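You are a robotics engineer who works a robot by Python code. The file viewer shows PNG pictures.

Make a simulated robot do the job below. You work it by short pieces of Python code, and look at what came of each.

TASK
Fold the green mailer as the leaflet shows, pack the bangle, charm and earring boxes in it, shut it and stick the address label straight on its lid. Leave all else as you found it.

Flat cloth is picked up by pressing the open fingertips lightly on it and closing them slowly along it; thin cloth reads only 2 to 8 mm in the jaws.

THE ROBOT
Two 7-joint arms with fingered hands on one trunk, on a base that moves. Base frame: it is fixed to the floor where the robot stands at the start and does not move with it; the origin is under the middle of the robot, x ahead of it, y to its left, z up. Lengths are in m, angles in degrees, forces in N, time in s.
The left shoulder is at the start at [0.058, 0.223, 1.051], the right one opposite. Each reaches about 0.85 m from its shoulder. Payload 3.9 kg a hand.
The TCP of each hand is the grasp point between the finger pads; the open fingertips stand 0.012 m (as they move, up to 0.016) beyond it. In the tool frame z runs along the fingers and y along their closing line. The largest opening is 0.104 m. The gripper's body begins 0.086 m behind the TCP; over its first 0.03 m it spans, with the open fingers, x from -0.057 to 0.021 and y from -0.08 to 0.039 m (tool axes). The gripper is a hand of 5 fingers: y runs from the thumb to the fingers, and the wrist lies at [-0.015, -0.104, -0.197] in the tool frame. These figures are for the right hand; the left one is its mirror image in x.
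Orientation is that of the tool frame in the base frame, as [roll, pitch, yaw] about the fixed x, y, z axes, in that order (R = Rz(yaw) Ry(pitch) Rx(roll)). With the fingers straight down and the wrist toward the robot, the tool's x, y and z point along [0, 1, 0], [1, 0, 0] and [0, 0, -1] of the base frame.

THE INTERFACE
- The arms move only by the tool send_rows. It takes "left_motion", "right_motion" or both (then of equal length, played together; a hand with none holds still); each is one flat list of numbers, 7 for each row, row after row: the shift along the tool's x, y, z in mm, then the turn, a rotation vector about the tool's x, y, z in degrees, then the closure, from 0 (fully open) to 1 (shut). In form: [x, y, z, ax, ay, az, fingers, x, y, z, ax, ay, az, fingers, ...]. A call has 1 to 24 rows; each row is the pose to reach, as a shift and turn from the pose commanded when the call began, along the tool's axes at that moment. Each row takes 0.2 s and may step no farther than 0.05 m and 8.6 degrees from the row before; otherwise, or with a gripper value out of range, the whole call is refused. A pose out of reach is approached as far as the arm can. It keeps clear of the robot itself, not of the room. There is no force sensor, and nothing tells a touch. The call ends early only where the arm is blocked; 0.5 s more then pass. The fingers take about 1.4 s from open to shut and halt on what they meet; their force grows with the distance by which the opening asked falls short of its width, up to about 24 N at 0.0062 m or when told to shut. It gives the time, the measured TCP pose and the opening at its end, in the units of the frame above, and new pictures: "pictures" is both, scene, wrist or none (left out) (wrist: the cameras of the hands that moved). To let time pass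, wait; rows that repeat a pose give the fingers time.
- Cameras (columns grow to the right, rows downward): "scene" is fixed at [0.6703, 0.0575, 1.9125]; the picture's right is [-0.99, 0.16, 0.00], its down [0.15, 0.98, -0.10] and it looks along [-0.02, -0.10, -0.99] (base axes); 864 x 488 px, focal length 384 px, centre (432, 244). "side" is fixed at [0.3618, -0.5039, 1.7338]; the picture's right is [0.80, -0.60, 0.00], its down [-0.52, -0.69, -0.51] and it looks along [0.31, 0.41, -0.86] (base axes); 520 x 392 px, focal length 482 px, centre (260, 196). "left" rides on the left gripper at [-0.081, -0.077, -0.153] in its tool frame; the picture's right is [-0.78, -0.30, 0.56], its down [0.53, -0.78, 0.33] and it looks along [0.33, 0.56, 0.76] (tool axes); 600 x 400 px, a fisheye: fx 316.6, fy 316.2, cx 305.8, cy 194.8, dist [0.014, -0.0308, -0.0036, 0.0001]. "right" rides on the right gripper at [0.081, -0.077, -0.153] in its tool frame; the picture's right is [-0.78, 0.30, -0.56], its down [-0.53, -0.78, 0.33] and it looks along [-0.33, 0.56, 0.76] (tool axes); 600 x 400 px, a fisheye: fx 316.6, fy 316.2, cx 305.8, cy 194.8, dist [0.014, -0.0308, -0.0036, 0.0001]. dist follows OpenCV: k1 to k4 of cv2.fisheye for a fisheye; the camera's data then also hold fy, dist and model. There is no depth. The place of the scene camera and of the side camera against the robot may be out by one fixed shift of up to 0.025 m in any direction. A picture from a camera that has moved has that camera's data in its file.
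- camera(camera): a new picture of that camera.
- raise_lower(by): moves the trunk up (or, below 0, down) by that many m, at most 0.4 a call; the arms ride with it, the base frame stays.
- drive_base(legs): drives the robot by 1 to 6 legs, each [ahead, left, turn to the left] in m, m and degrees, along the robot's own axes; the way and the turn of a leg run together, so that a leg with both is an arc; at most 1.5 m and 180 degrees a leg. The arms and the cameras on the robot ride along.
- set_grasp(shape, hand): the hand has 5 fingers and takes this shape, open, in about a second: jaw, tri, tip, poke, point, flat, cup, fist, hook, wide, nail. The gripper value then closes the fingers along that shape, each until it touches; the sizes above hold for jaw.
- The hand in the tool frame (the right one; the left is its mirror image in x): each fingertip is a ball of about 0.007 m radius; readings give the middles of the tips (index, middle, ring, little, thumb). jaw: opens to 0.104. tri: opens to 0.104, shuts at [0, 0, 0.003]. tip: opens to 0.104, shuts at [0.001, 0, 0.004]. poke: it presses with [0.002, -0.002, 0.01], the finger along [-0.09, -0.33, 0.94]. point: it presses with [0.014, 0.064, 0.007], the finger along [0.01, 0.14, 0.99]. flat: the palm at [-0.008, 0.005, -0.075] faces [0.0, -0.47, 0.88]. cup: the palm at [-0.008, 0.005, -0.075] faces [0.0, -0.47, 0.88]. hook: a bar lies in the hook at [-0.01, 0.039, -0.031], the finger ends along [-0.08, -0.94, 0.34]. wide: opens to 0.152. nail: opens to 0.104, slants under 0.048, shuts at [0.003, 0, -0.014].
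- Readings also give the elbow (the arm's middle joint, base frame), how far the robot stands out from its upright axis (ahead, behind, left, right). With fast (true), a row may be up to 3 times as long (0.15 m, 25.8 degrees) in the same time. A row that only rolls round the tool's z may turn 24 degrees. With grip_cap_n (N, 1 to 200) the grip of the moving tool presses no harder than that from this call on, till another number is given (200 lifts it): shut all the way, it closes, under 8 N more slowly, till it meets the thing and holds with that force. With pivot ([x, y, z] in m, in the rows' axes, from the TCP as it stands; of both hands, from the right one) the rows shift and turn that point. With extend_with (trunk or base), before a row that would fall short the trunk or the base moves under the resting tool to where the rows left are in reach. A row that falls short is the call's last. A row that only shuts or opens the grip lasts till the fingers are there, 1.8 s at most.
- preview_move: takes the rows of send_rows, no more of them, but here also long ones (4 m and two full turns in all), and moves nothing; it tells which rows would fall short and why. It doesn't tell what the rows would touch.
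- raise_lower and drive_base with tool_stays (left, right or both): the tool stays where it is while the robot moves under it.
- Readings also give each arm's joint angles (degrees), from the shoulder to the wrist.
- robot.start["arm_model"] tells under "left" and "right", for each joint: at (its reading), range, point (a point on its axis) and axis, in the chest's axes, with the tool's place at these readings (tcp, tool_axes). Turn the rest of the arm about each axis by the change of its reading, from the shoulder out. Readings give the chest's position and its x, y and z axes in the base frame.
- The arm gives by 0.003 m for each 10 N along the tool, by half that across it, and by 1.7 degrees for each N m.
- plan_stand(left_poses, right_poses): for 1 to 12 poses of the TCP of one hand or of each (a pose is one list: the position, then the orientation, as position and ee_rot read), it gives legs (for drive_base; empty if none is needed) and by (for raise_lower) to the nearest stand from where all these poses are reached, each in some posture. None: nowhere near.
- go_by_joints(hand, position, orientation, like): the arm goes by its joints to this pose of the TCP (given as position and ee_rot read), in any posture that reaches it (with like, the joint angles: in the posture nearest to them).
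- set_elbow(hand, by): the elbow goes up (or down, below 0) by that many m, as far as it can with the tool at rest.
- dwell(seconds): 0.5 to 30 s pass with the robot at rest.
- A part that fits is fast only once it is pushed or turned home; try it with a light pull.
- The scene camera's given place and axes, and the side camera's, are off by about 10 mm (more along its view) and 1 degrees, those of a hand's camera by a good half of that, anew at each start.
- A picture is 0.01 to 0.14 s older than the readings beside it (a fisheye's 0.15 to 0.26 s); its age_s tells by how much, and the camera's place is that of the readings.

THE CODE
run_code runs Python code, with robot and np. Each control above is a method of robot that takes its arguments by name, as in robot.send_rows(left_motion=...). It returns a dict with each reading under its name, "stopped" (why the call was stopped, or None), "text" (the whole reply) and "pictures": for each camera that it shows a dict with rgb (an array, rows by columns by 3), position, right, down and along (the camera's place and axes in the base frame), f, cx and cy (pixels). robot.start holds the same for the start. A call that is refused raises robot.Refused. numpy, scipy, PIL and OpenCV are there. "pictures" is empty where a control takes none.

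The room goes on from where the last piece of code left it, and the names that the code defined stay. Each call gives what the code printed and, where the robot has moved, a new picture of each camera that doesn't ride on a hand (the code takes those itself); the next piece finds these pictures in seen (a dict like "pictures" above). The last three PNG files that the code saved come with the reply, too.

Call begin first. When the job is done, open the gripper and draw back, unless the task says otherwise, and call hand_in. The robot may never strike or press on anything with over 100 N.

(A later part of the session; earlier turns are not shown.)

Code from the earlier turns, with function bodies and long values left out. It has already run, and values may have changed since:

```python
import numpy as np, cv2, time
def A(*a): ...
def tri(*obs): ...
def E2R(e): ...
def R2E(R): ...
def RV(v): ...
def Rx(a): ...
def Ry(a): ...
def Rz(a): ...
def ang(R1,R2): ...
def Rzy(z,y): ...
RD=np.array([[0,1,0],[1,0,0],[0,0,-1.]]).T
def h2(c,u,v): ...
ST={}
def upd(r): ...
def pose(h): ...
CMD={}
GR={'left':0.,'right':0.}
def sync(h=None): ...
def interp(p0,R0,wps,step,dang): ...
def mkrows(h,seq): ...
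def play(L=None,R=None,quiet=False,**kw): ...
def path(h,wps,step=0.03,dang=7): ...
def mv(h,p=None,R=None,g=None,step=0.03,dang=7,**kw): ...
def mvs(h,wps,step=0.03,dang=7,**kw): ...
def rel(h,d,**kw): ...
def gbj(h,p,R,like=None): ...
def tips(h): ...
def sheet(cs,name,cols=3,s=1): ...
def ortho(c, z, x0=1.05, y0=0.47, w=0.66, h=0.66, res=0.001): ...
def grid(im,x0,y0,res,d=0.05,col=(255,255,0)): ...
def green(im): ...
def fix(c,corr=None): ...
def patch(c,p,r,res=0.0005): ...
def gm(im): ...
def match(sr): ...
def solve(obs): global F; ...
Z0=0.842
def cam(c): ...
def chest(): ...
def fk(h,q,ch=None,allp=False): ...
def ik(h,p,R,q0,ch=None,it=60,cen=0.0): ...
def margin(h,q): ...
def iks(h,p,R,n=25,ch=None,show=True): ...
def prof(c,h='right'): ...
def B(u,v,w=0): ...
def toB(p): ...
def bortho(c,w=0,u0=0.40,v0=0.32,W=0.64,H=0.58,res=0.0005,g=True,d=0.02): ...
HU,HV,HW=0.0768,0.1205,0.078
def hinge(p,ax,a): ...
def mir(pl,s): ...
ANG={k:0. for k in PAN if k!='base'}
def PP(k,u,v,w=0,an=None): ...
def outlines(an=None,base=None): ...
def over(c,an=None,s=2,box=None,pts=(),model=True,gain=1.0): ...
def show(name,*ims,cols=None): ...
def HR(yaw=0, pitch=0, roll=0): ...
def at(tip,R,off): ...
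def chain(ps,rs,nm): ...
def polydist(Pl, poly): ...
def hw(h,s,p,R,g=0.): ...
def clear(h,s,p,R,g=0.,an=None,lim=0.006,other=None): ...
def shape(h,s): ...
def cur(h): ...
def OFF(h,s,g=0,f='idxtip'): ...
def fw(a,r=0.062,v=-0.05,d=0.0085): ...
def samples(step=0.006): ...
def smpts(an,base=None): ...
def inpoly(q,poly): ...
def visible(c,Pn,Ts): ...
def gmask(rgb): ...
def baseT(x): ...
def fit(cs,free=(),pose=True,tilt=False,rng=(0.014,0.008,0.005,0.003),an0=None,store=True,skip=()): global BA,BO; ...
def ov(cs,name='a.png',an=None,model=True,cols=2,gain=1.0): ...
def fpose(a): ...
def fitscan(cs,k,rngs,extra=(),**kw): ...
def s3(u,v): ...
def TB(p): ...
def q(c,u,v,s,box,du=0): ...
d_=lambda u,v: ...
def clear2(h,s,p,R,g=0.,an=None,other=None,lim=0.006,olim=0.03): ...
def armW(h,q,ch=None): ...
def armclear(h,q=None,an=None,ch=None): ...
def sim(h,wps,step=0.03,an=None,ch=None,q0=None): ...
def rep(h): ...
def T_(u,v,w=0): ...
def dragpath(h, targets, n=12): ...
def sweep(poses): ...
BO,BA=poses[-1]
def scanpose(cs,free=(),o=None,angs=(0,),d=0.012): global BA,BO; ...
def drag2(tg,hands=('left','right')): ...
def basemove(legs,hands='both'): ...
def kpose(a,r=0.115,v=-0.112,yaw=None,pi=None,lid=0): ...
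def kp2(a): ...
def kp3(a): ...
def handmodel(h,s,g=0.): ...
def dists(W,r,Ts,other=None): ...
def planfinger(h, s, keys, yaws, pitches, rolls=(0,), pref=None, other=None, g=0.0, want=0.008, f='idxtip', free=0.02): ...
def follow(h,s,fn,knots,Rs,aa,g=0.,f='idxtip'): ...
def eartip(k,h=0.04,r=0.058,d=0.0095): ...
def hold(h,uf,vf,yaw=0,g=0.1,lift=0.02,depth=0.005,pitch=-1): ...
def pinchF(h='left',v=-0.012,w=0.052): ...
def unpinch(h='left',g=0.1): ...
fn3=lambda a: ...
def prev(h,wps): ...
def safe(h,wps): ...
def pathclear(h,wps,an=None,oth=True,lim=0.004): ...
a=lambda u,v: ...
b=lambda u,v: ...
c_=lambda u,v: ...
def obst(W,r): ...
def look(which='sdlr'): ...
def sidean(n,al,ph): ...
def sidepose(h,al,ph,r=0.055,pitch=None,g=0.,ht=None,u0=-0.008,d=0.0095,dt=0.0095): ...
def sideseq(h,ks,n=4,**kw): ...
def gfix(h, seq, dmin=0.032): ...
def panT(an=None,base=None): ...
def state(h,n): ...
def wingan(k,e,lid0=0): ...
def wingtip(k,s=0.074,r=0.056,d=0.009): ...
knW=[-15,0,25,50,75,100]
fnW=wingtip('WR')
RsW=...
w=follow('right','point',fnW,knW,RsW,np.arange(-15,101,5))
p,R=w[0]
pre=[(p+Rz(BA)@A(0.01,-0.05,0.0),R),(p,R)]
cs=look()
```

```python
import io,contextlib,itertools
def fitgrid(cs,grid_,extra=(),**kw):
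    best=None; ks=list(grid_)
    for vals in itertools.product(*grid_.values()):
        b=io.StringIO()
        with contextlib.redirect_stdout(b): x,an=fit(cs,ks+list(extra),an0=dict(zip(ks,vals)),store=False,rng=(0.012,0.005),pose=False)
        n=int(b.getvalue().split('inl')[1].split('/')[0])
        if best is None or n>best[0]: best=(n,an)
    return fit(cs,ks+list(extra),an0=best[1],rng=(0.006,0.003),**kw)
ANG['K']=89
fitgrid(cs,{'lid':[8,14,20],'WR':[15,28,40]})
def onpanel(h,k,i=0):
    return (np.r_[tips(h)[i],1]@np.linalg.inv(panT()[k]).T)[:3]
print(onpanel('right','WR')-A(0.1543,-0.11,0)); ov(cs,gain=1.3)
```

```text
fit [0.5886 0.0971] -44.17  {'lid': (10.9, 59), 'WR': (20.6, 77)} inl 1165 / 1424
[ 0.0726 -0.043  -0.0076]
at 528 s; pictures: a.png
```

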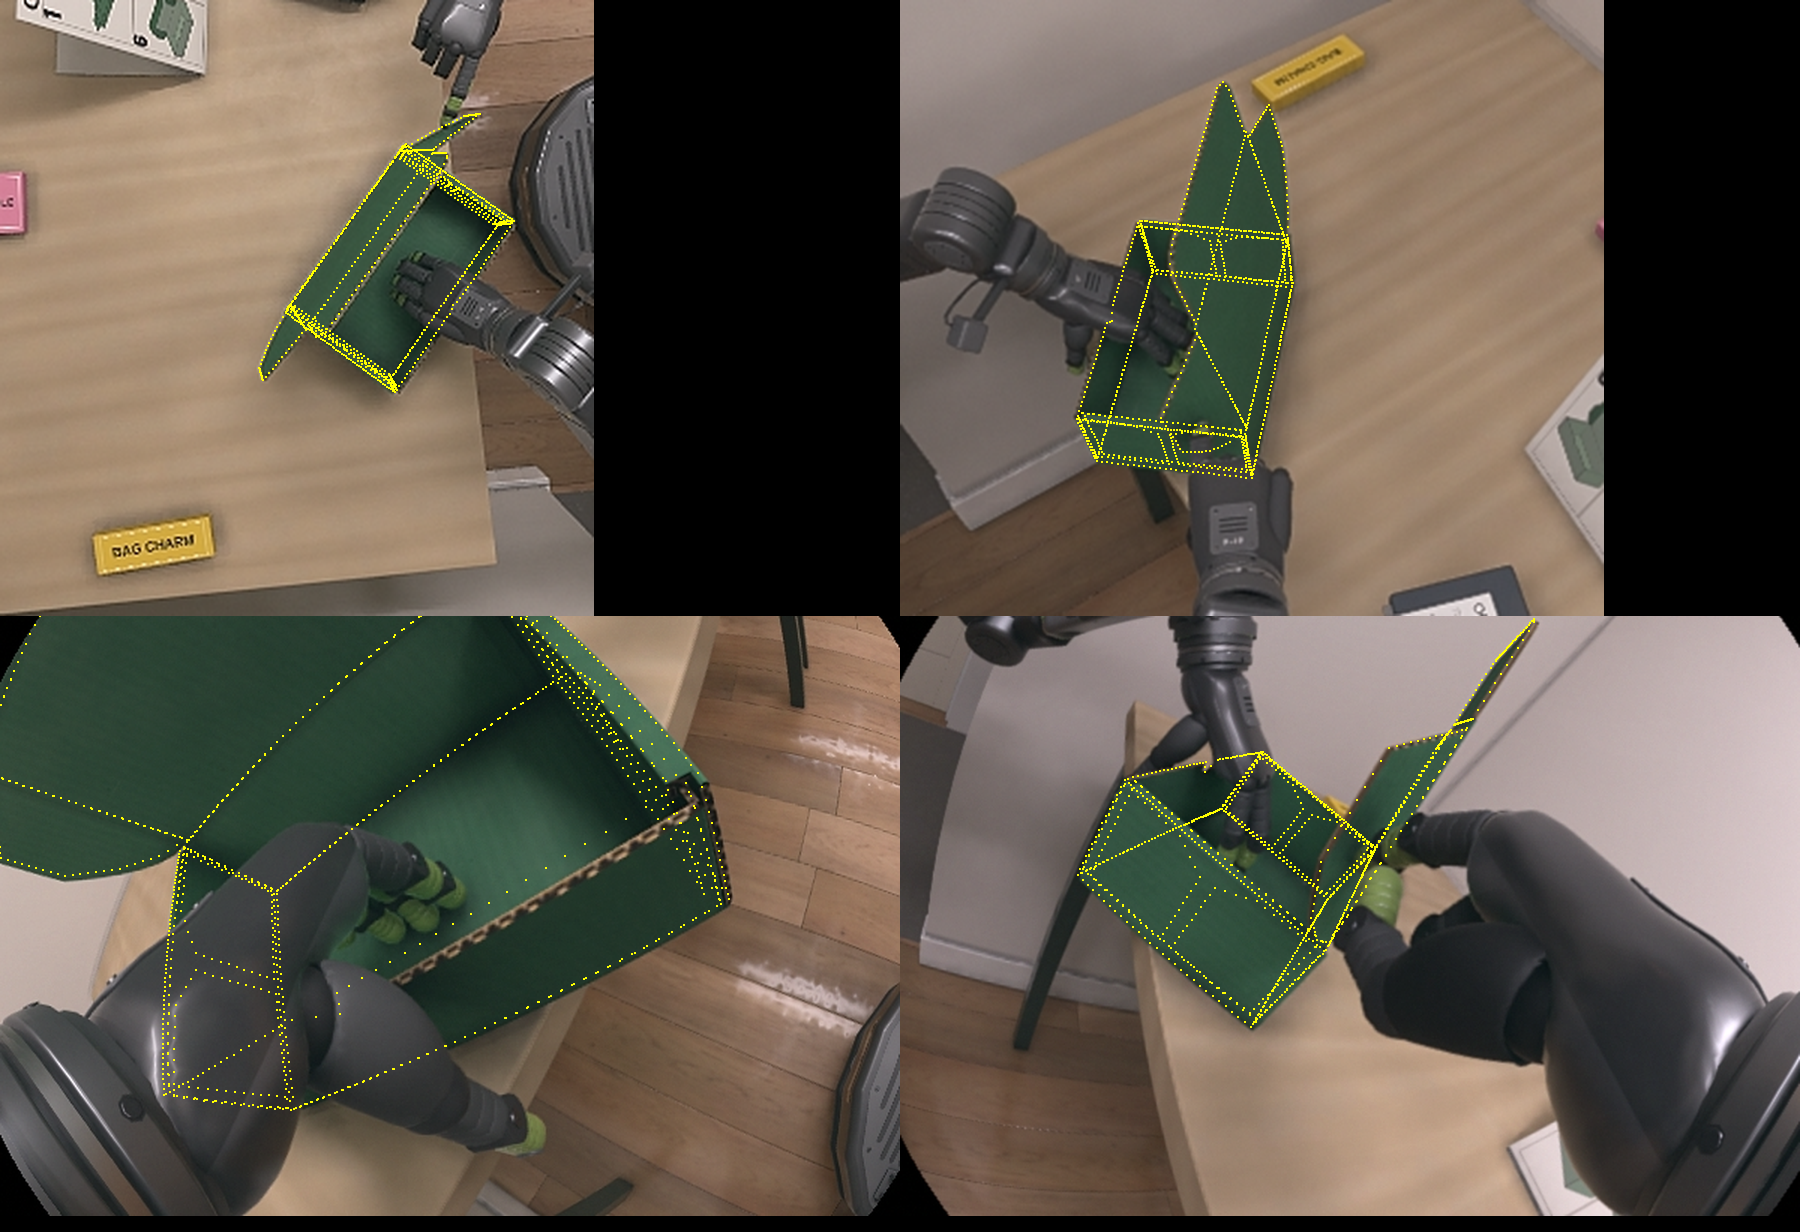

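```python
rel('right',Rz(BA)@A(0.05,-0.03,0),step=0.01,quiet=True)
def hold2(h,u,v,yaw=0,g=0.15,depth=0.006,via=0.105):
    R=HR(yaw,0); p=B(u,v,0.0115)
    mv(h,A(*CMD[h][0][:2],max(CMD[h][0][2],Z0+via)),quiet=True)
    mv(h,A(*p[:2],Z0+via),R,g=g,quiet=True); mv(h,p+A(0,0,0.008),quiet=True); mv(h,p-A(0,0,depth),step=0.005)
cs=look(); fitgrid(cs,{'lid':[-2,3],'WR':[0]},extra=['K'])
print(clear('left','jaw',B(-0.005,-0.03,0.012),HR(0,0),0.15,an={'lid':15},lim=0.008))
hold2('left',-0.005,-0.03)
cs=look(); fit(cs,['lid'])
ANG['K']=88
def wingan(k,e,lid0=0): return {k:e,'lid':lid0+13*np.clip(e/25,0,1)*max(np.cos(np.radians(e)),-0.1)}
fnW=wingtip('WR',s=0.078,r=0.059,d=0.009)
w=follow('right','point',fnW,knW,RsW,np.arange(-15,101,5))
mvs('right',w[:13])
cs=look(); fitgrid(cs,{'lid':[8,15],'WR':[25,40]}); print(onpanel('right','WR')-A(0.1543,-0.11,0))
```

```text
fit [0.591  0.0954] -44.2  {'lid': (2.9, 70), 'WR': (4.6, 56), 'K': (90.1, 185)} inl 1304 / 1583
{'base:idx': 8, 'base:idxtip': 2, 'base:mid': 7, 'base:midtip': 1, 'base:ringtip': 5, 'base:thtip': 3, 'TABLE:idxtip': 3, 'TABLE:midtip': 2, 'TABLE:ringtip': 6, 'TABLE:thtip': 4}
left B [-0.0036 -0.0308  0.0118] err [ 0.5 -1.5  6.3] 0.9 w 0.0881 q [ 68.  22. -43.  96.  52. -85.   9.] {}
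fit [0.5916 0.0947] -44.33  {'lid': (3.0, 73)} inl 1381 / 1589
right B [ 0.064  -0.2093  0.1196] err [ 0.7 -2.6  0.1] 0.2 w 0.0959 q [ 57.  47. -27. 113.  90. -61. -16.] {}
fit [0.5907 0.0951] -44.32  {'lid': (12.1, 65), 'WR': (36.2, 48)} inl 1046 / 1322
[ 0.0785 -0.057  -0.0084]
at 540 s; pictures: scene, side
```

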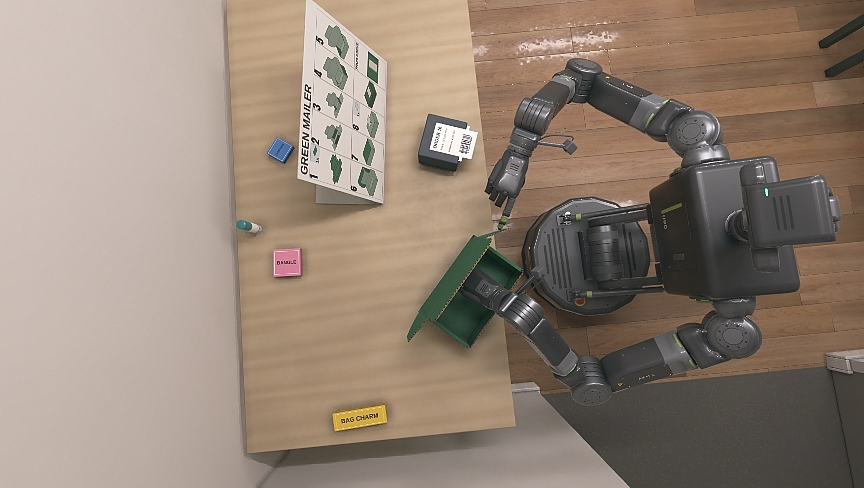

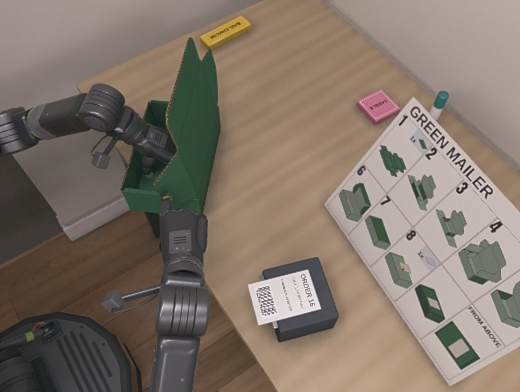

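```python
def wingan(k,e,lid0=0): return {k:e,'lid':np.interp(e,[0,25,45,70,100],[3,12,12,9,5])}
fnW=wingtip('WR',s=0.078,r=0.057,d=0.0088)
w=follow('right','point',fnW,knW,RsW,np.arange(40,101,5))
print({k:v for (p,R),e in zip(w,np.arange(40,101,5)) for k,v in clear2('right','point',p,R,an=wingan('WR',e),other=cur('left')).items()}, clear(*cur('left'),an=wingan('WR',100),lim=0.003))
mvs('right',w)
cs=look(); fitgrid(cs,{'lid':[3,8],'WR':[88,98]}); print(onpanel('right','WR')-A(0.1543,-0.11,0))
mvs('right',follow('right','point',fnW,knW,RsW,np.arange(92,35,-8)),quiet=True); rel('right',Rz(BA)@A(0,-0.04,0),quiet=True)
cs=look(); fitgrid(cs,{'lid':[2,7],'WR':[50,62]}); ov(cs[2:],gain=1.3)
```

```text
{'WR:idx': 6, 'WR:idxtip': 0} {'base:idx': 1, 'base:idxtip': -5, 'base:mid': 1, 'base:midtip': -5, 'base:ringtip': -1, 'base:thtip': -4, 'TABLE:idx': 2, 'TABLE:idxtip': -4, 'TABLE:mid': 2, 'TABLE:midtip': -4, 'TABLE:ringtip': 0, 'TABLE:thtip': -3}
right B [ 0.0449 -0.1607  0.1212] err [-1.3 -1.4 -0.2] 0.2 w 0.0959 q [ 62.  39. -32. 110.  83. -61. -11.] {}
fit [0.5913 0.0958] -44.23  {'lid': (2.2, 90), 'WR': (100.0, 37)} inl 1167 / 1373
[ 0.0754 -0.0594 -0.0126]
fit [0.5913 0.0956] -44.14  {'lid': (2.3, 77), 'WR': (70.2, 30)} inl 1123 / 1383
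at 548 s; pictures: scene, side, a.png
```

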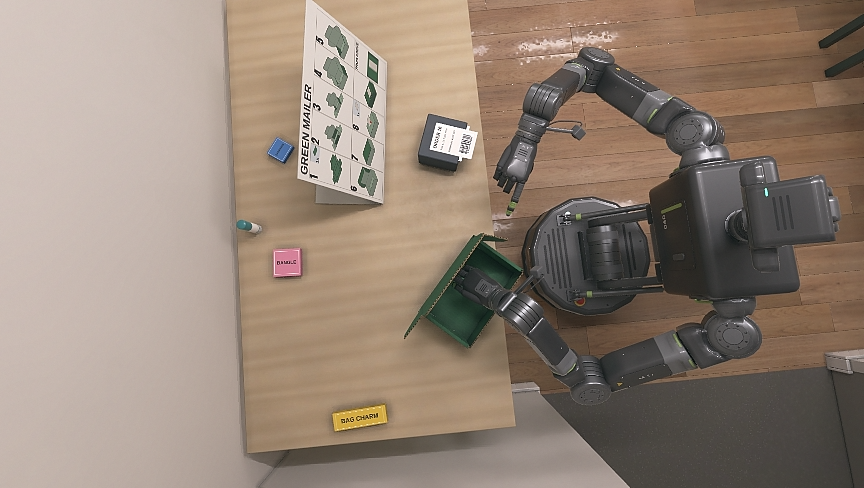

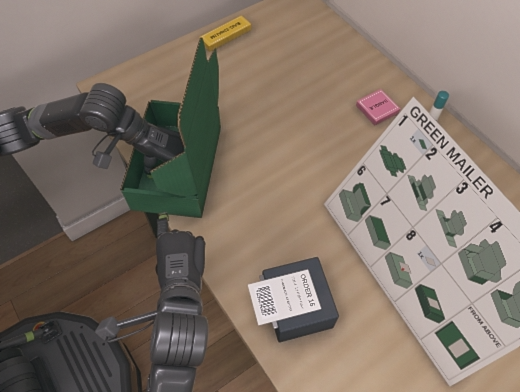

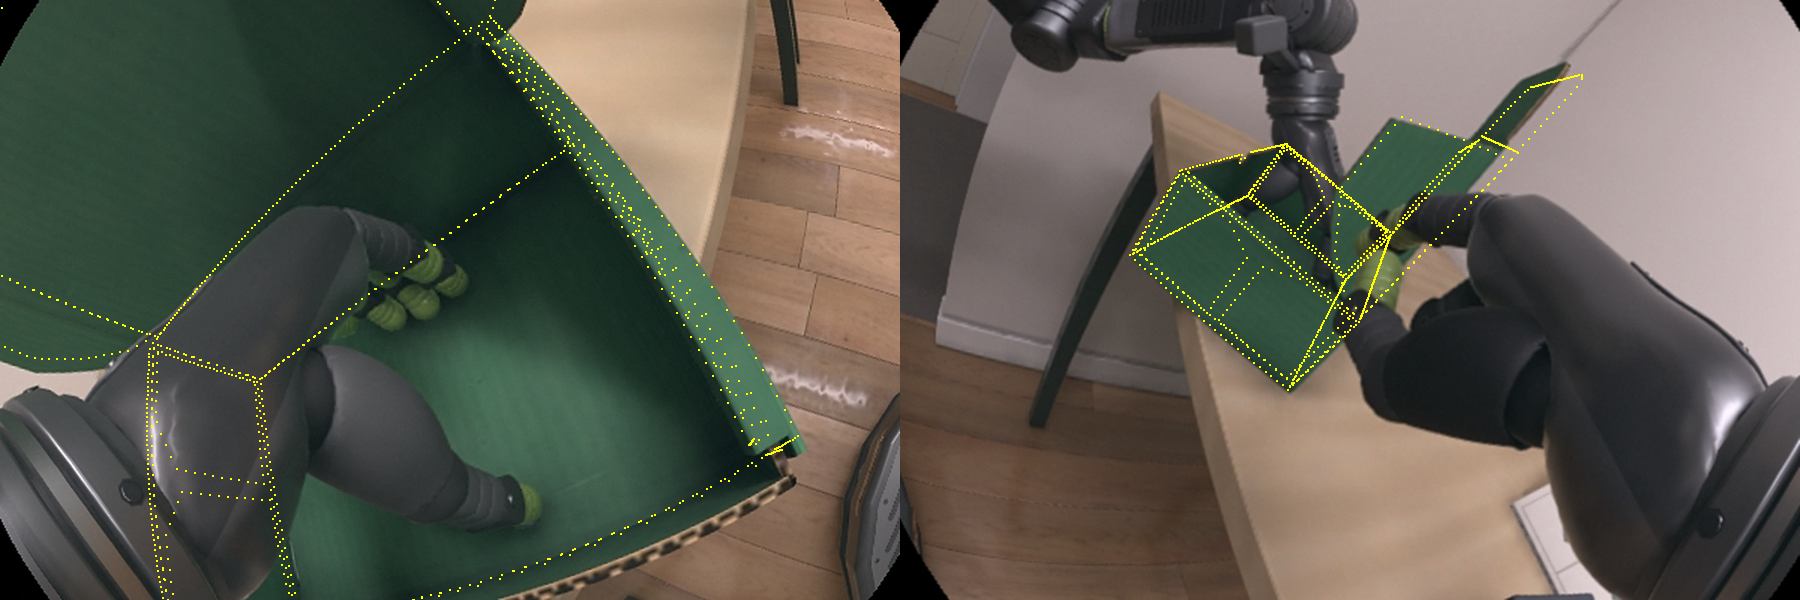

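```python
ANG.update(lid=4,WR=67)
mvs('right',[(CMD['right'][0]+Rz(BA)@A(0,-0.05,0.03),None),(T_(-0.25,-0.44,0.22),Rz(25)@Ry(-10)@RD)],quiet=True); shape('right','jaw')
rel('left',A(0,0,0.10),quiet=True)
mv('left',B(-HU-0.001,-0.012,0.11),HR(0,0),g=0.5,quiet=True); pinchF('left')
cs=look('sdl'); fit(cs,['lid'])
tg=[(T_(0.0,-0.06),0),(T_(0.015,-0.08),38)]
w,poses=dragpath('left',tg); print(sweep(poses)); sim('left',w,an={'F':0}); safe('left',w)
o=drag2(tg,('left',)); print(o)
mv('left',g=0.5,quiet=True); rel('left',A(0,0,0.07),quiet=True)
w=[(B(-0.12,0.08,0.16),Rz(10)@RD),(T_(-0.2,0.17,0.19),Rz(-30)@Ry(-15)@RD)]
cs=look('sd'); scanpose(cs,['lid','WR'],o=o,angs=(0,-5,5))
print(pathclear('left',w)); sim('left',w)
```

```text
fit [0.597  0.1022] -37.36  {'lid': (4.8, 57)} inl 938 / 1171
{'LEAF': 166, 'LEAFB': 274, 'DISP': 177, 'WALL': 326, 'charm': 165}
sim left err 0.0001 margin 0 {'WR': 16} q [  86.   -1.  -62.   75.   28. -115.   86.] elbow [0.3789 0.2301 0.9834]
left B [ 0.0469 -0.0822  0.0502] err [-0.2 -1.2 -1.8] 0.1 w 0.0 q [  94.    3.  -74.   76.   43. -110.   94.] {'WR': 20}
(array([0.64  , 0.0675, 0.842 ]), np.float64(38.0))
fit [0.6362 0.0644] 37.01  {'lid': (6.7, 27), 'WR': (66.6, 32)} inl 681 / 888
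{'WL:lit': -5, 'WL:ring': -9, 'WL:mid': -10, 'WL:littip': 2, 'WL:ringtip': 0, 'WL:idx': -7, 'WL:midtip': -1, 'WL:idxtip': 3}
sim left err 0.0001 margin 7 {'WALL': 12} q [100.  88. -59. 125.  97. -64.  14.] elbow [0.1051 0.5915 1.0618]
at 566 s; pictures: scene, side
```

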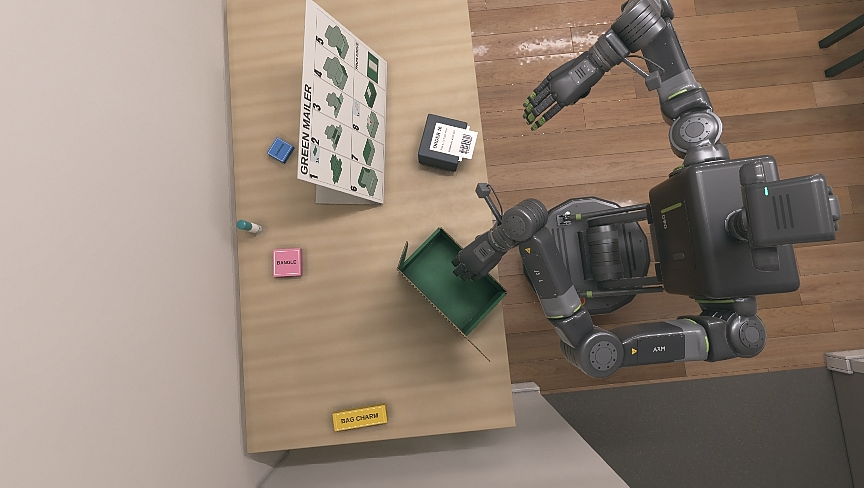

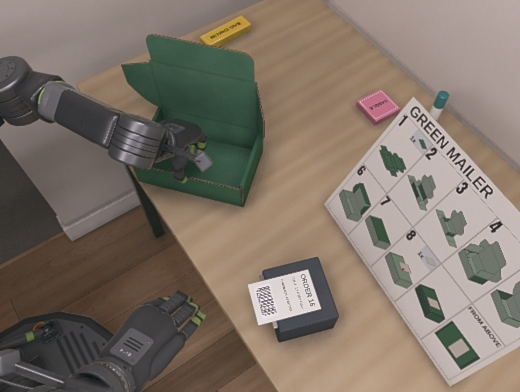

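```python
basemove([[-0.06,-0.02,0]],'left')
upd(robot.set_elbow(hand='left',by=-0.04)); rep('left')
w=[(B(-0.12,0.08,0.15),Rz(10)@RD),(B(-0.06,0.27,0.14),HR(-75,20))]
print(pathclear('left',w)); sim('left',w); safe('left',w); mvs('left',w); shape('left','point')
cs=look('sdl'); fit(cs,['lid','WR','K'])
R=HR(0,0); w=[(B(-0.15,-0.02,0.16),R),(B(-0.005,0.03,0.105),R),(B(-0.005,0.03,0.02),R)]
GR['right']=0.0; print(pathclear('right',w)); sim('right',w); safe('right',w)
mv('right',*w[0],g=0.15,quiet=True); hold2('right',-0.005,0.03)
cs=look(); fit(cs,['lid','K'])
fnW=wingtip('WL',s=0.078,r=0.059,d=0.009)
def wingan(k,e,lid0=0): return {k:e,'lid':np.interp(e,[0,25,45,70,100],[4,12,12,9,5])}
RsW=planfinger('left','point',[(fnW(e),wingan('WL',max(e,0))) for e in knW],range(-150,-69,10),range(10,51,10),pref=(-90,25,0),other=cur('right'))
w=follow('left','point',fnW,knW,RsW,np.arange(-15,96,5))
p,R=w[0]; pre=[(p+Rz(BA)@A(-0.02,0.04,0.0),Rz(12)@R),(p+Rz(BA)@A(0.005,0.025,0.0),R),(p,R)]
print(pathclear('left',pre)); sim('left',pre+w); safe('left',pre+w)
```

```text
base None [-0.0677, 0.0319, -2.9]
left B [-0.0754 -0.0125  0.1209] err [-1.1 -0.6 -1.1] 0.3 w 0.052 q [  99.   -2.  -65.   57.   37. -106.   78.] {}
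{}
sim left err 0.0002 margin 1 {} q [ 63.  72. -32. 123.  83. -59.  12.] elbow [0.1126 0.5532 1.0018]
left B [-0.0609  0.2718  0.138 ] err [-1.8  0.9 -2. ] 0.2 w 0.052 q [ 89.  79. -62. 124.  86. -50.  13.] {}
fit [0.6368 0.0655] 37.06  {'lid': (-1.6, 78), 'WR': (64.9, 43), 'K': (94.0, 70)} inl 1381 / 1657
{}
sim right err 0.0002 margin 15 {} q [ 89.  -6. -58.  41.  57. -66.   1.] elbow [ 0.2962 -0.1591  1.0037]
right B [-0.0049  0.028   0.0109] err [ 1.3 -1.5  5.4] 0.8 w 0.0878 q [ 96.  -2. -81.  45.  76. -56.   8.] {}
fit [0.637  0.0652] 37.16  {'lid': (-2.1, 93), 'K': (94.5, 94)} inl 1317 / 1683
[((-100, 30, 0), 20), ((-100, 30, 0), 8), ((-100, 30, 0), 15), ((-100, 30, 0), 19), ((-100, 30, 0), 19), ((-100, 30, 0), 17)]
{}
sim left err 0.0002 margin 27 {'WALL': 40} q [ 83.  55. -60.  82. 122. -52. -47.] elbow [0.2099 0.4987 1.001 ]
at 583 s; pictures: scene, side
```

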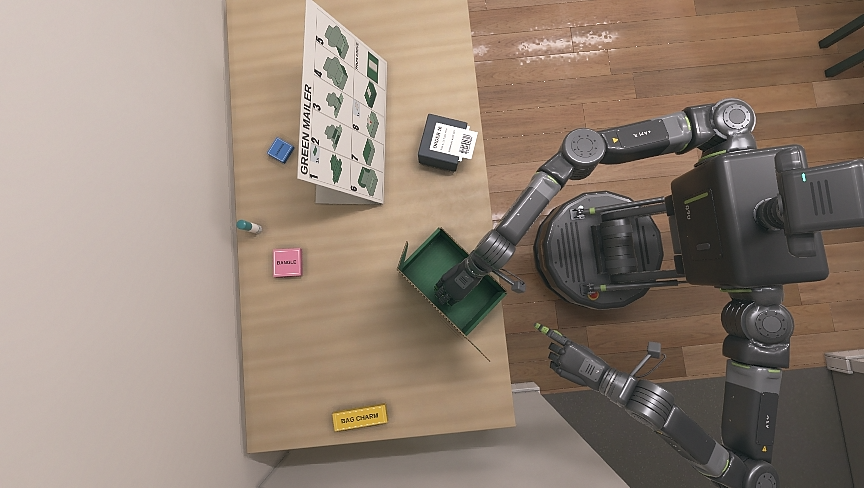

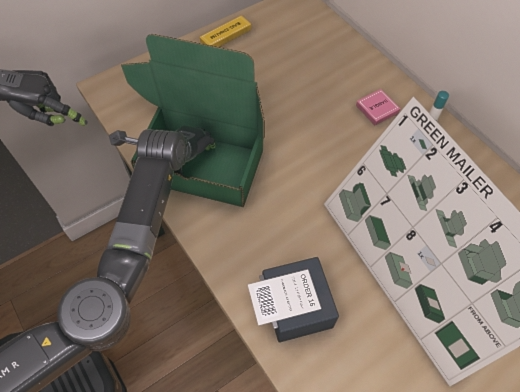

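```python
ANG.update(K=91,lid=1.5)
def wingan(k,e,lid0=0): return {k:e,'lid':np.interp(e,[0,25,45,70,100],[1.5,9,9,6,2])}
w=follow('left','point',fnW,knW,RsW,np.arange(-15,96,5))
p,R=w[0]; pre=[(p+Rz(BA)@A(-0.02,0.04,0.0),Rz(12)@R),(p+Rz(BA)@A(0.005,0.025,0.0),R),(p,R)]
upd(robot.set_elbow(hand='left',by=-0.05))
mvs('left',pre); mvs('left',w[:13])
cs=look(); fitgrid(cs,{'lid':[6,12],'WL':[25,40]}); print(onpanel('left','WL')-A(0.1543,0.11,0))
fnW=wingtip('WL',s=0.078,r=0.057,d=0.0088)
mvs('left',follow('left','point',fnW,knW,RsW,np.arange(50,96,5)))
cs=look(); fitgrid(cs,{'lid':[1,5],'WL':[85,95]}); print(onpanel('left','WL')-A(0.1543,0.11,0))
mvs('left',follow('left','point',fnW,knW,RsW,np.arange(88,35,-8)),quiet=True); rel('left',Rz(BA)@A(-0.01,0.03,0),quiet=True)
cs=look(); fitgrid(cs,{'lid':[1,5],'WL':[52,64]}); ov(cs[:2])
```

```text
left B [0.1197 0.218  0.1257] err [-1.1  1.4  0.1] 0.3 w 0.0 q [ 78.  43. -29.  55. 106. -79. -58.] {}
left B [0.0501 0.2104 0.1173] err [-1.   0.2  0. ] 0.4 w 0.0 q [ 67.  49. -28.  79. 107. -70. -46.] {}
fit [0.637  0.0653] 36.95  {'lid': (11.1, 90), 'WL': (48.2, 72)} inl 1323 / 1499
[ 0.0811  0.0584 -0.0152]
left B [0.0352 0.1662 0.1207] err [-1.5 -0.2 -0.1] 0.1 w 0.0959 q [ 70.  44. -30.  78. 103. -68. -42.] {}
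fit [0.6371 0.0656] 37.0  {'lid': (2.1, 90), 'WL': (98.4, 61)} inl 1292 / 1511
[ 0.0774  0.0583 -0.0133]
fit [0.6369 0.0653] 36.81  {'lid': (3.3, 31), 'WL': (63.3, 74)} inl 1215 / 1564
at 598 s; pictures: scene, side, a.png
```

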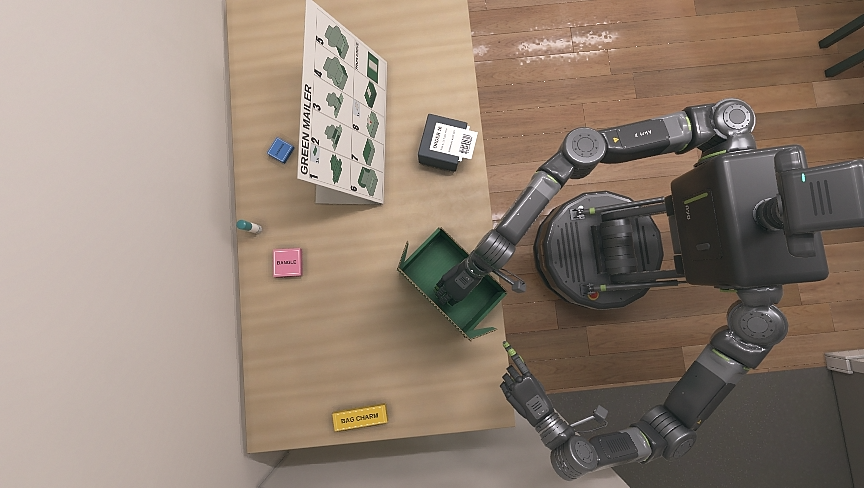

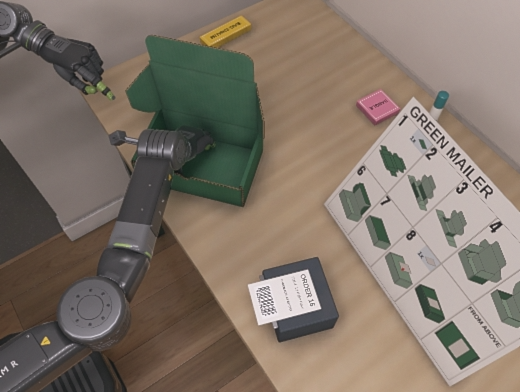

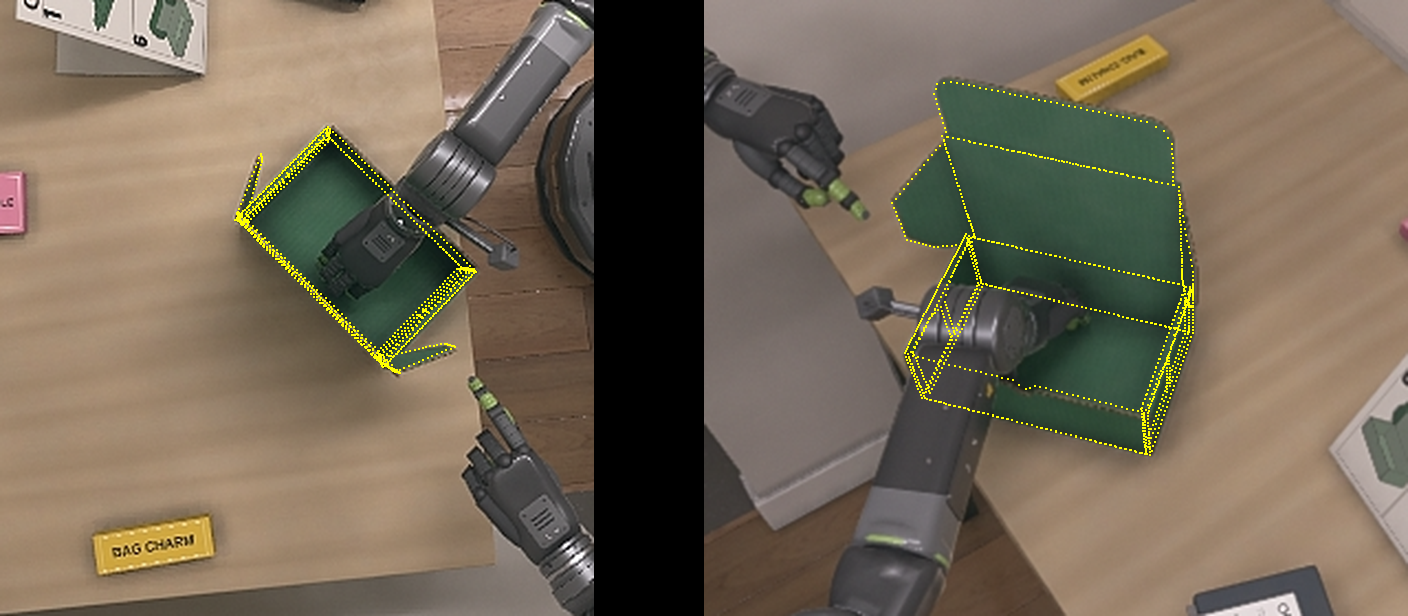

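```python
ANG.update(lid=2)
mv('right',B(-0.005,0.03,0.11),quiet=True); mv('right',B(-0.09,-0.02,0.2),HR(0,10))
shape('right','tri')
mv('left',B(-0.06,0.2,0.11),HR(-75,15))
basemove([[0.08,-0.03,0]]); rep('left'); rep('right')
def tuckpose(gm,t,rho=0.047,k=0.72,p0=8,v=0.0):
    an={'lid':gm,'T':t}; p=PP('T',0.3035+rho,v,-0.0012,an); return p,HR(0,p0+k*(gm+t-2)),an
tk=[(2,0),(12,6),(11,20),(8,40),(4,65),(0,93)]
RL=HR(-75,12); tl=B(-0.04,0.117,0.0795+0.007); pl=at(tl,RL,OFF('left','point'))
print(clear2('left','point',pl,RL))
for gm_,t in tk:
    p,R,an=tuckpose(gm_,t); print(gm_,t,toB(p),clear2('right','tri',p,R,0.95,an=an,other=('left','point',pl,RL,0),lim=0.003))
p,R,_=tuckpose(2,0); pre=[(B(-0.06,0,0.34),R),(p+A(0,0,0.055),R),(p,R)]
GR['right']=0.55; print(pathclear('right',pre)); GR['right']=0.
w=[tuckpose(*x)[:2] for x in tk]; sim('right',pre+w); safe('right',pre+w)
```

```text
right B [-0.0917 -0.0185  0.2009] err [-2.3  0.2  0.9] 0.2 w 0.0917 q [113.  21. -79.  72.  86. -63.  15.] {}
left B [-0.0605  0.1988  0.1092] err [ 0.3 -1.2 -0.8] 0.2 w 0.096 q [ 70.  55. -40. 116.  70. -69.  16.] {}
base None [0.0032, 0.0007, -2.9]
left B [-0.0595  0.199   0.1084] err [ 1.  -0.5 -1.6] 0.1 w 0.096 q [ 62.  71. -33. 130.  78. -64.  20.] {}
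right B [-0.0896 -0.0205  0.1989] err [ 0.6 -0.1 -1.1] 0.4 w 0.0977 q [113.  23. -79.  90.  80. -66.  31.] {}
{'FEL:idxtip': 6, 'SL:idxtip': 2, 'PL:idx': 6, 'PL:idxtip': 0, 'IL:idxtip': 2}
2 0 [0.0664 0.     0.2735] {'T:idxtip': 2, 'T:midtip': 3, 'T:ring': 3, 'T:thtip': 2}
12 6 [ 0.0277 -0.      0.2677] {'T:idxtip': 2, 'T:midtip': 3, 'T:thtip': 2}
11 20 [0.0205 0.     0.2639] {'T:idxtip': 2, 'T:midtip': 2, 'T:thtip': 2}
8 40 [0.0174 0.     0.2566] {'T:idxtip': 1, 'T:midtip': 2, 'T:th': 3, 'T:thtip': 2}
4 65 [ 0.0187 -0.      0.2433] {'T:idxtip': 1, 'T:midtip': 2, 'T:th': 1, 'T:thtip': 2}
0 93 [0.0259 0.     0.2246] {'T:idxtip': 0, 'T:midtip': 1, 'T:th': -1, 'T:thtip': 2}
{'T:ring': 3}
sim right err 0.0299 margin 2 {} q [ 72.  13. -57.  91. -26. -22.  77.] elbow [ 0.3377 -0.2978  0.9099]
right hand would fall short: row 2, 3, 4 (row 2: the arm is stretched; short by 0.041 m and 0.0 degrees; another posture of the arm reaches the last pose; with extend_with the robot looks for a place from which the rows are in reach)
Traceback (most recent call last):
  File "code89", line 16, in <module>
    w=[tuckpose(*x)[:2] for x in tk]; sim('right',pre+w); safe('right',pre+w)
                                                          ~~~~^^^^^^^^^^^^^^^
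  File "code55", line 10, in safe
    if not t.startswith('every'): print(t); raise RuntimeError('not in reach')
                                            ^^^^^^^^^^^^^^^^^^^^^^^^^^^^^^^^^^
RuntimeError: not in reach
at 607 s; pictures: scene, side
```

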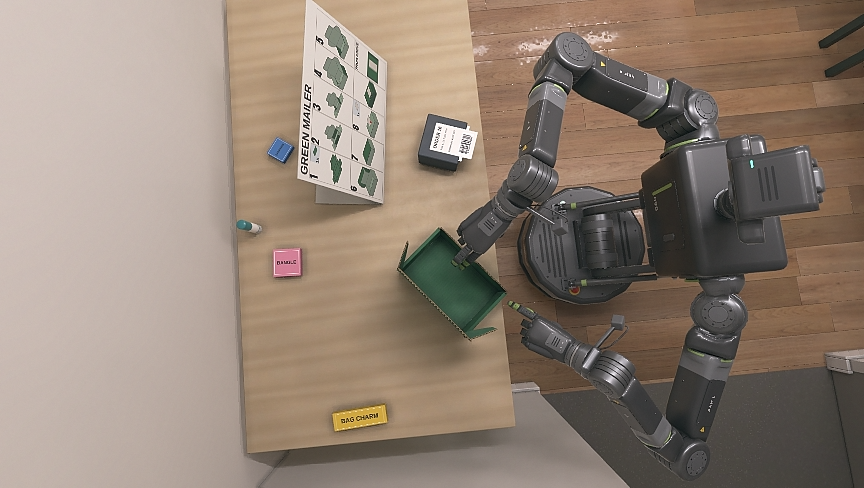

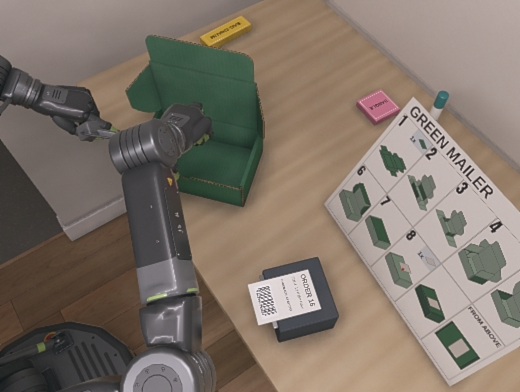

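```python
r=upd(robot.raise_lower(by=0.08,tool_stays='both')); print(r['stopped'],ST['chest position']); sync()
basemove([[0.02,0.0,12]]); rep('left'); rep('right')
def tuckpose(gm,t,rho=0.05,k=0.70,p0=11,v=0.0):
    an={'lid':gm,'T':t}; p=PP('T',0.3035+rho,v,-0.0012,an); return p,HR(0,p0+k*(gm+t-2)),an
p,R,_=tuckpose(2,0); pre=[(B(-0.06,0,0.33),R),(p+A(0,0,0.05),R),(p,R)]
GR['right']=0.55; print(pathclear('right',pre)); GR['right']=0.
w=[tuckpose(*x)[:2] for x in tk]; sim('right',pre+w); safe('right',pre+w)
wl=[(pl+A(0,0,0.02),RL),(pl,RL)]; print(pathclear('left',wl)); sim('left',wl); safe('left',wl)
```

```text
None [-0.0038, -0.0011, 1.1389]
base None [0.0242, 0.0009, 8.9]
left B [-0.0577  0.2001  0.108 ] err [ 0.5  1.1 -0.4] 0.4 w 0.096 q [ 56.  52. -47. 120.  66. -59.  11.] {}
right B [-0.0899 -0.0204  0.1961] err [-0.3  0.  -1.5] 0.1 w 0.0977 q [102.  42. -85. 105.  69. -61.  42.] {}
{}
sim right err 0.0002 margin 32 {} q [ 50.  25. -50.  97. -52. -22.  96.] elbow [ 0.3309 -0.3085  0.937 ]
{'SL:idxtip': 2, 'PL:idxtip': 0, 'IL:idxtip': 2}
sim left err 0.0 margin 31 {} q [ 56.  47. -50. 113.  64. -59.   8.] elbow [0.1747 0.4775 1.0002]
at 616 s; pictures: scene, side
```

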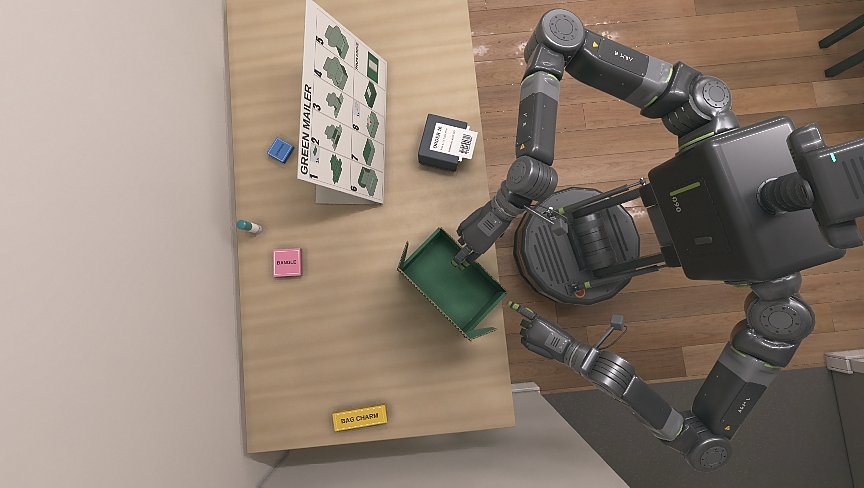

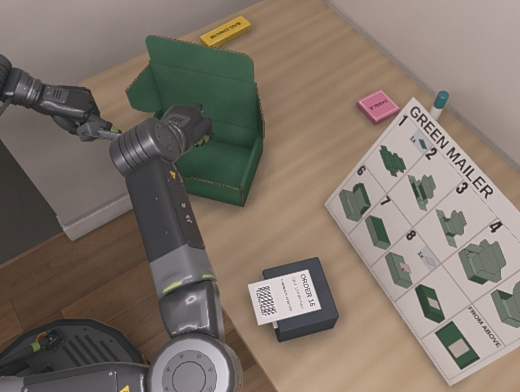

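```python
cs=look(); fit(cs,['lid','T'])
tl=B(-0.04,0.117,0.0795+0.007); pl=at(tl,RL,OFF('left','point'))
mvs('left',[(pl+A(0,0,0.02),RL),(pl+A(0,0,0.004),RL)],quiet=True); mv('left',pl-A(0,0,0.004),step=0.003); print(ST['left_fingertips'][0],toB(tips('left')[0]))
p,R,_=tuckpose(ANG['lid'],ANG['T']); pre=[(B(-0.06,0,0.33),R),(p+A(0,0,0.05),R)]
mv('right',g=0.55,quiet=True); mvs('right',pre,quiet=True); mv('right',p,R,step=0.01)
mv('right',g=1.0); print(ST['right_fingertips'])
cs=look(); fit(cs,['lid','T']); ov(cs,gain=1.3)
```

```text
fit [0.6365 0.0652] 37.15  {'lid': (4.0, 76), 'T': (-2.9, 164)} inl 1474 / 1849
left B [-0.042   0.1801  0.0705] err [-0.  -0.4  0.4] 0.5 w 0.0002 q [ 55.  47. -50. 114.  63. -59.   9.] {}
[-0.0133, 0.0628, -0.0015] [-0.0391  0.1178  0.0855]
right B [0.0621 0.0005 0.2768] err [-0.2  0.6  0.7] 0.3 w 0.0457 q [106.  13. -81.  60.  78. -62.  22.] {}
right B [0.0626 0.0005 0.2762] err [0.2 0.8 0.1] 0.3 w 0.0001 q [106.  13. -81.  60.  78. -62.  22.] {}
[[0.0084, 0.0064, 0.0039], [-0.0087, 0.0063, 0.0033], [-0.0248, -0.0071, -0.0584], [-0.0359, -0.008, -0.0632], [-0.0006, -0.006, 0.0029]]
fit [0.6369 0.065 ] 36.46  {'lid': (5.0, 79), 'T': (-1.0, 90)} inl 1208 / 1456
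at 629 s; pictures: scene, side, a.png
```

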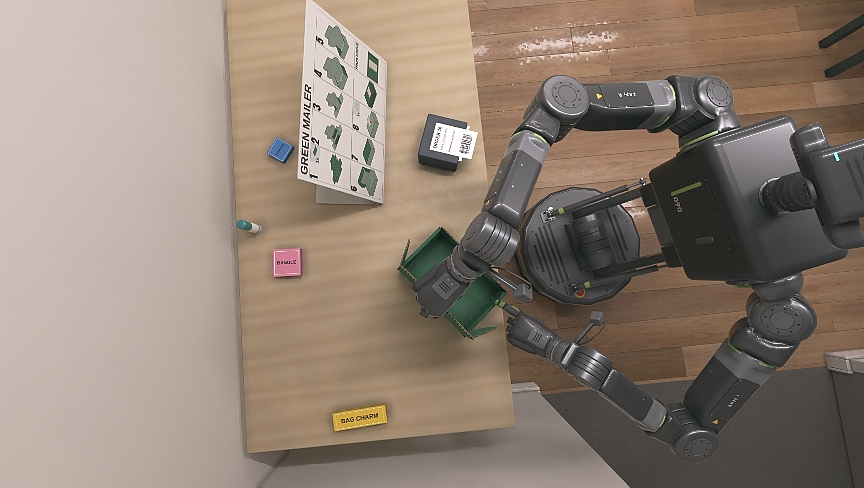

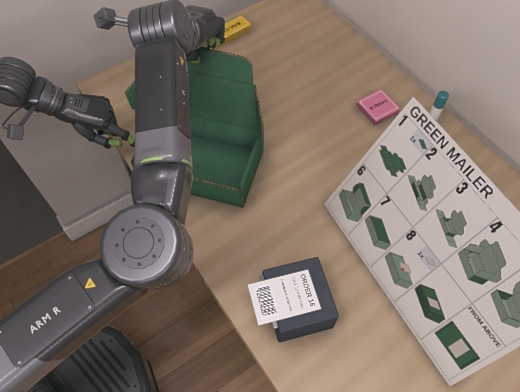

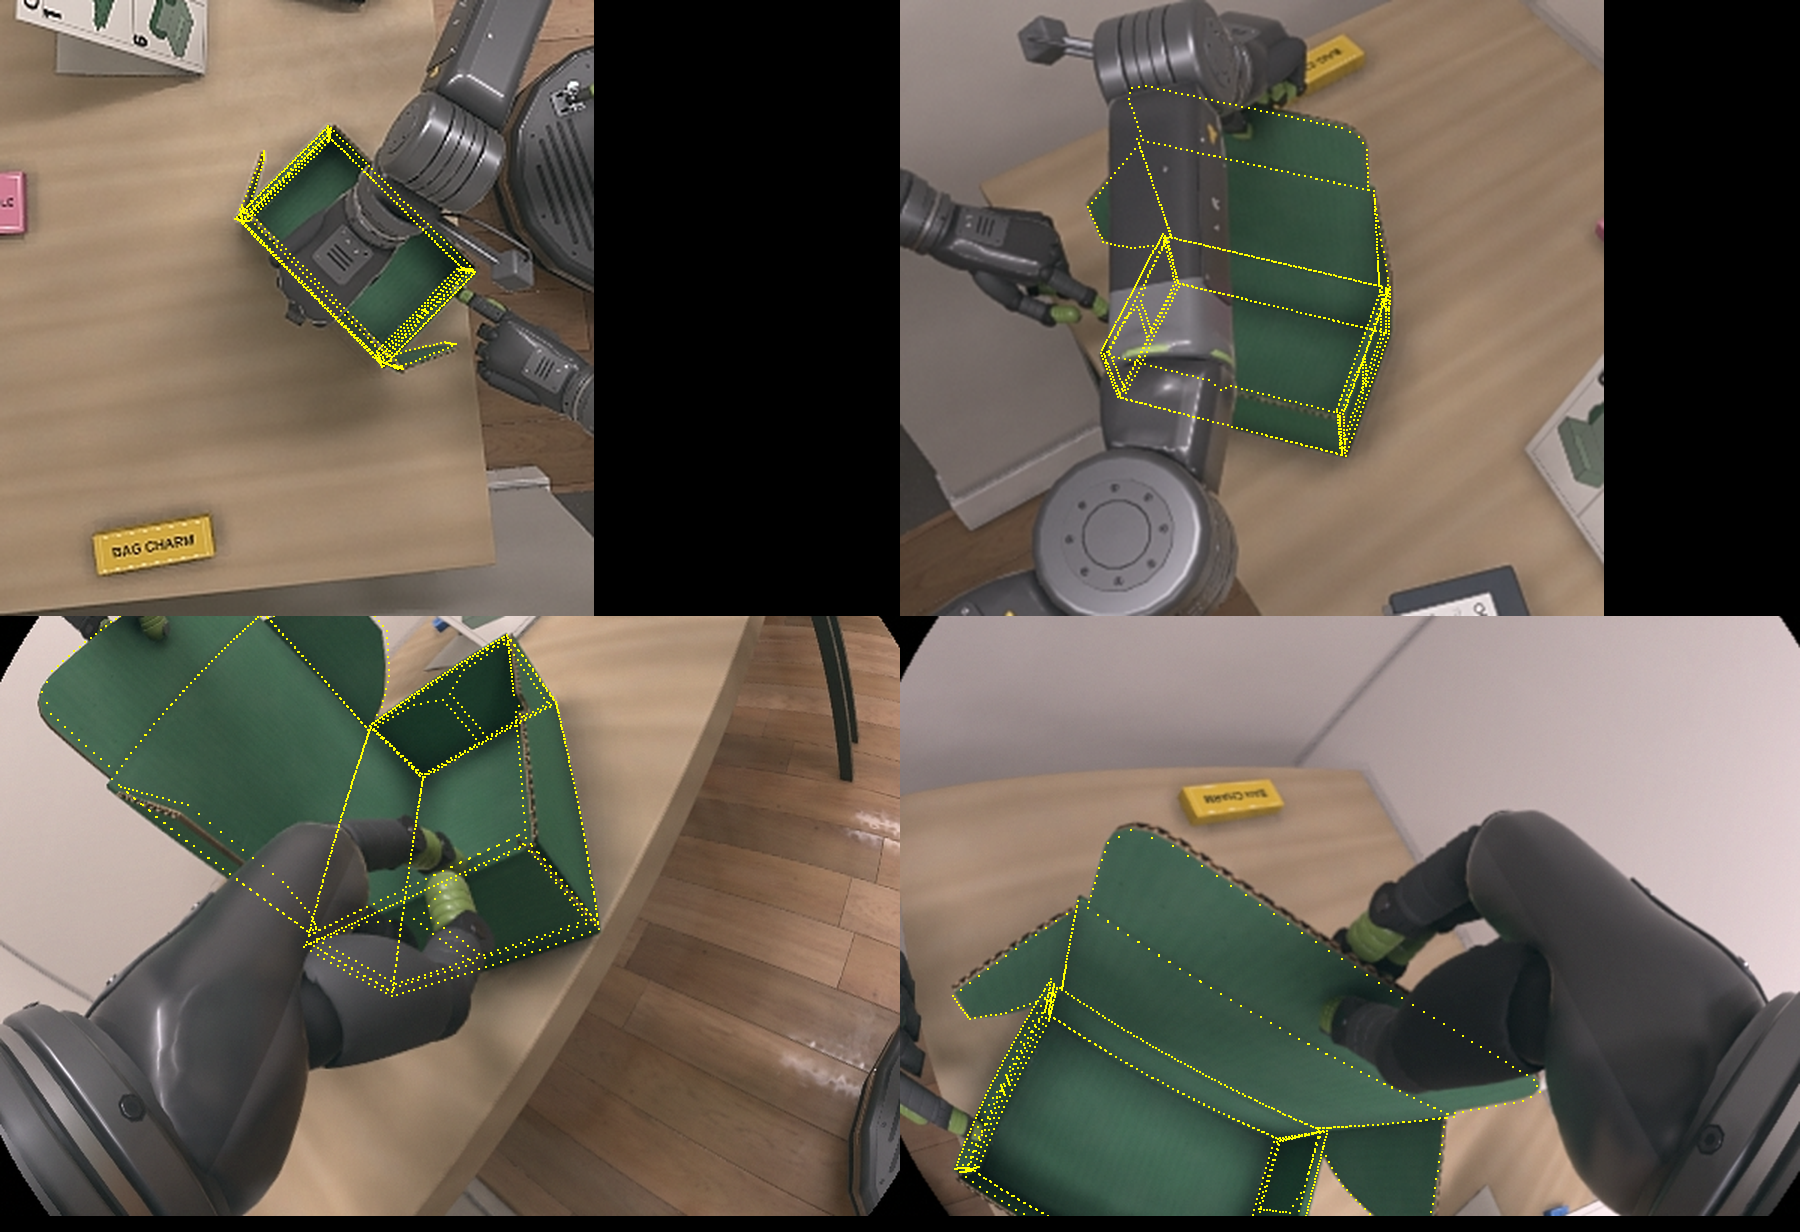

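```python
rel('left',A(0,0,-0.003)); print(ST['left_fingertips'][0])
def tseq(ks,n=4):
    o=[]
    for a,b in zip(ks,ks[1:]):
        for t in np.arange(1,n+1)/n: o.append(tuckpose(a[0]*(1-t)+b[0]*t,a[1]*(1-t)+b[1]*t)[:2])
    return o
mvs('right',tseq([(5,-1),(13,7),(12,22),(8,45)]))
cs=look(); fitgrid(cs,{'lid':[6,14,22],'T':[15,30,45]}); print(onpanel('right','T',4)-A(0.3035,0,0)); ov(cs,gain=1.3)
```

```text
left B [-0.0433  0.1817  0.0697] err [-0.2  1.6  2.6] 0.6 w 0.0 q [ 54.  47. -50. 114.  63. -58.   8.] {}
[-0.0145, 0.0637, -0.0008]
right B [ 0.0092 -0.      0.26  ] err [-2.5 -1.9  4.8] 0.7 w 0.0001 q [ 87.  36. -77. 104.  17. -42.  68.] {}
fit [0.6353 0.0627] 35.77  {'lid': (15.5, 156), 'T': (15.3, 119)} inl 1211 / 1435
[0.0414 0.0012 0.0018]
at 634 s; pictures: scene, side, a.png
```

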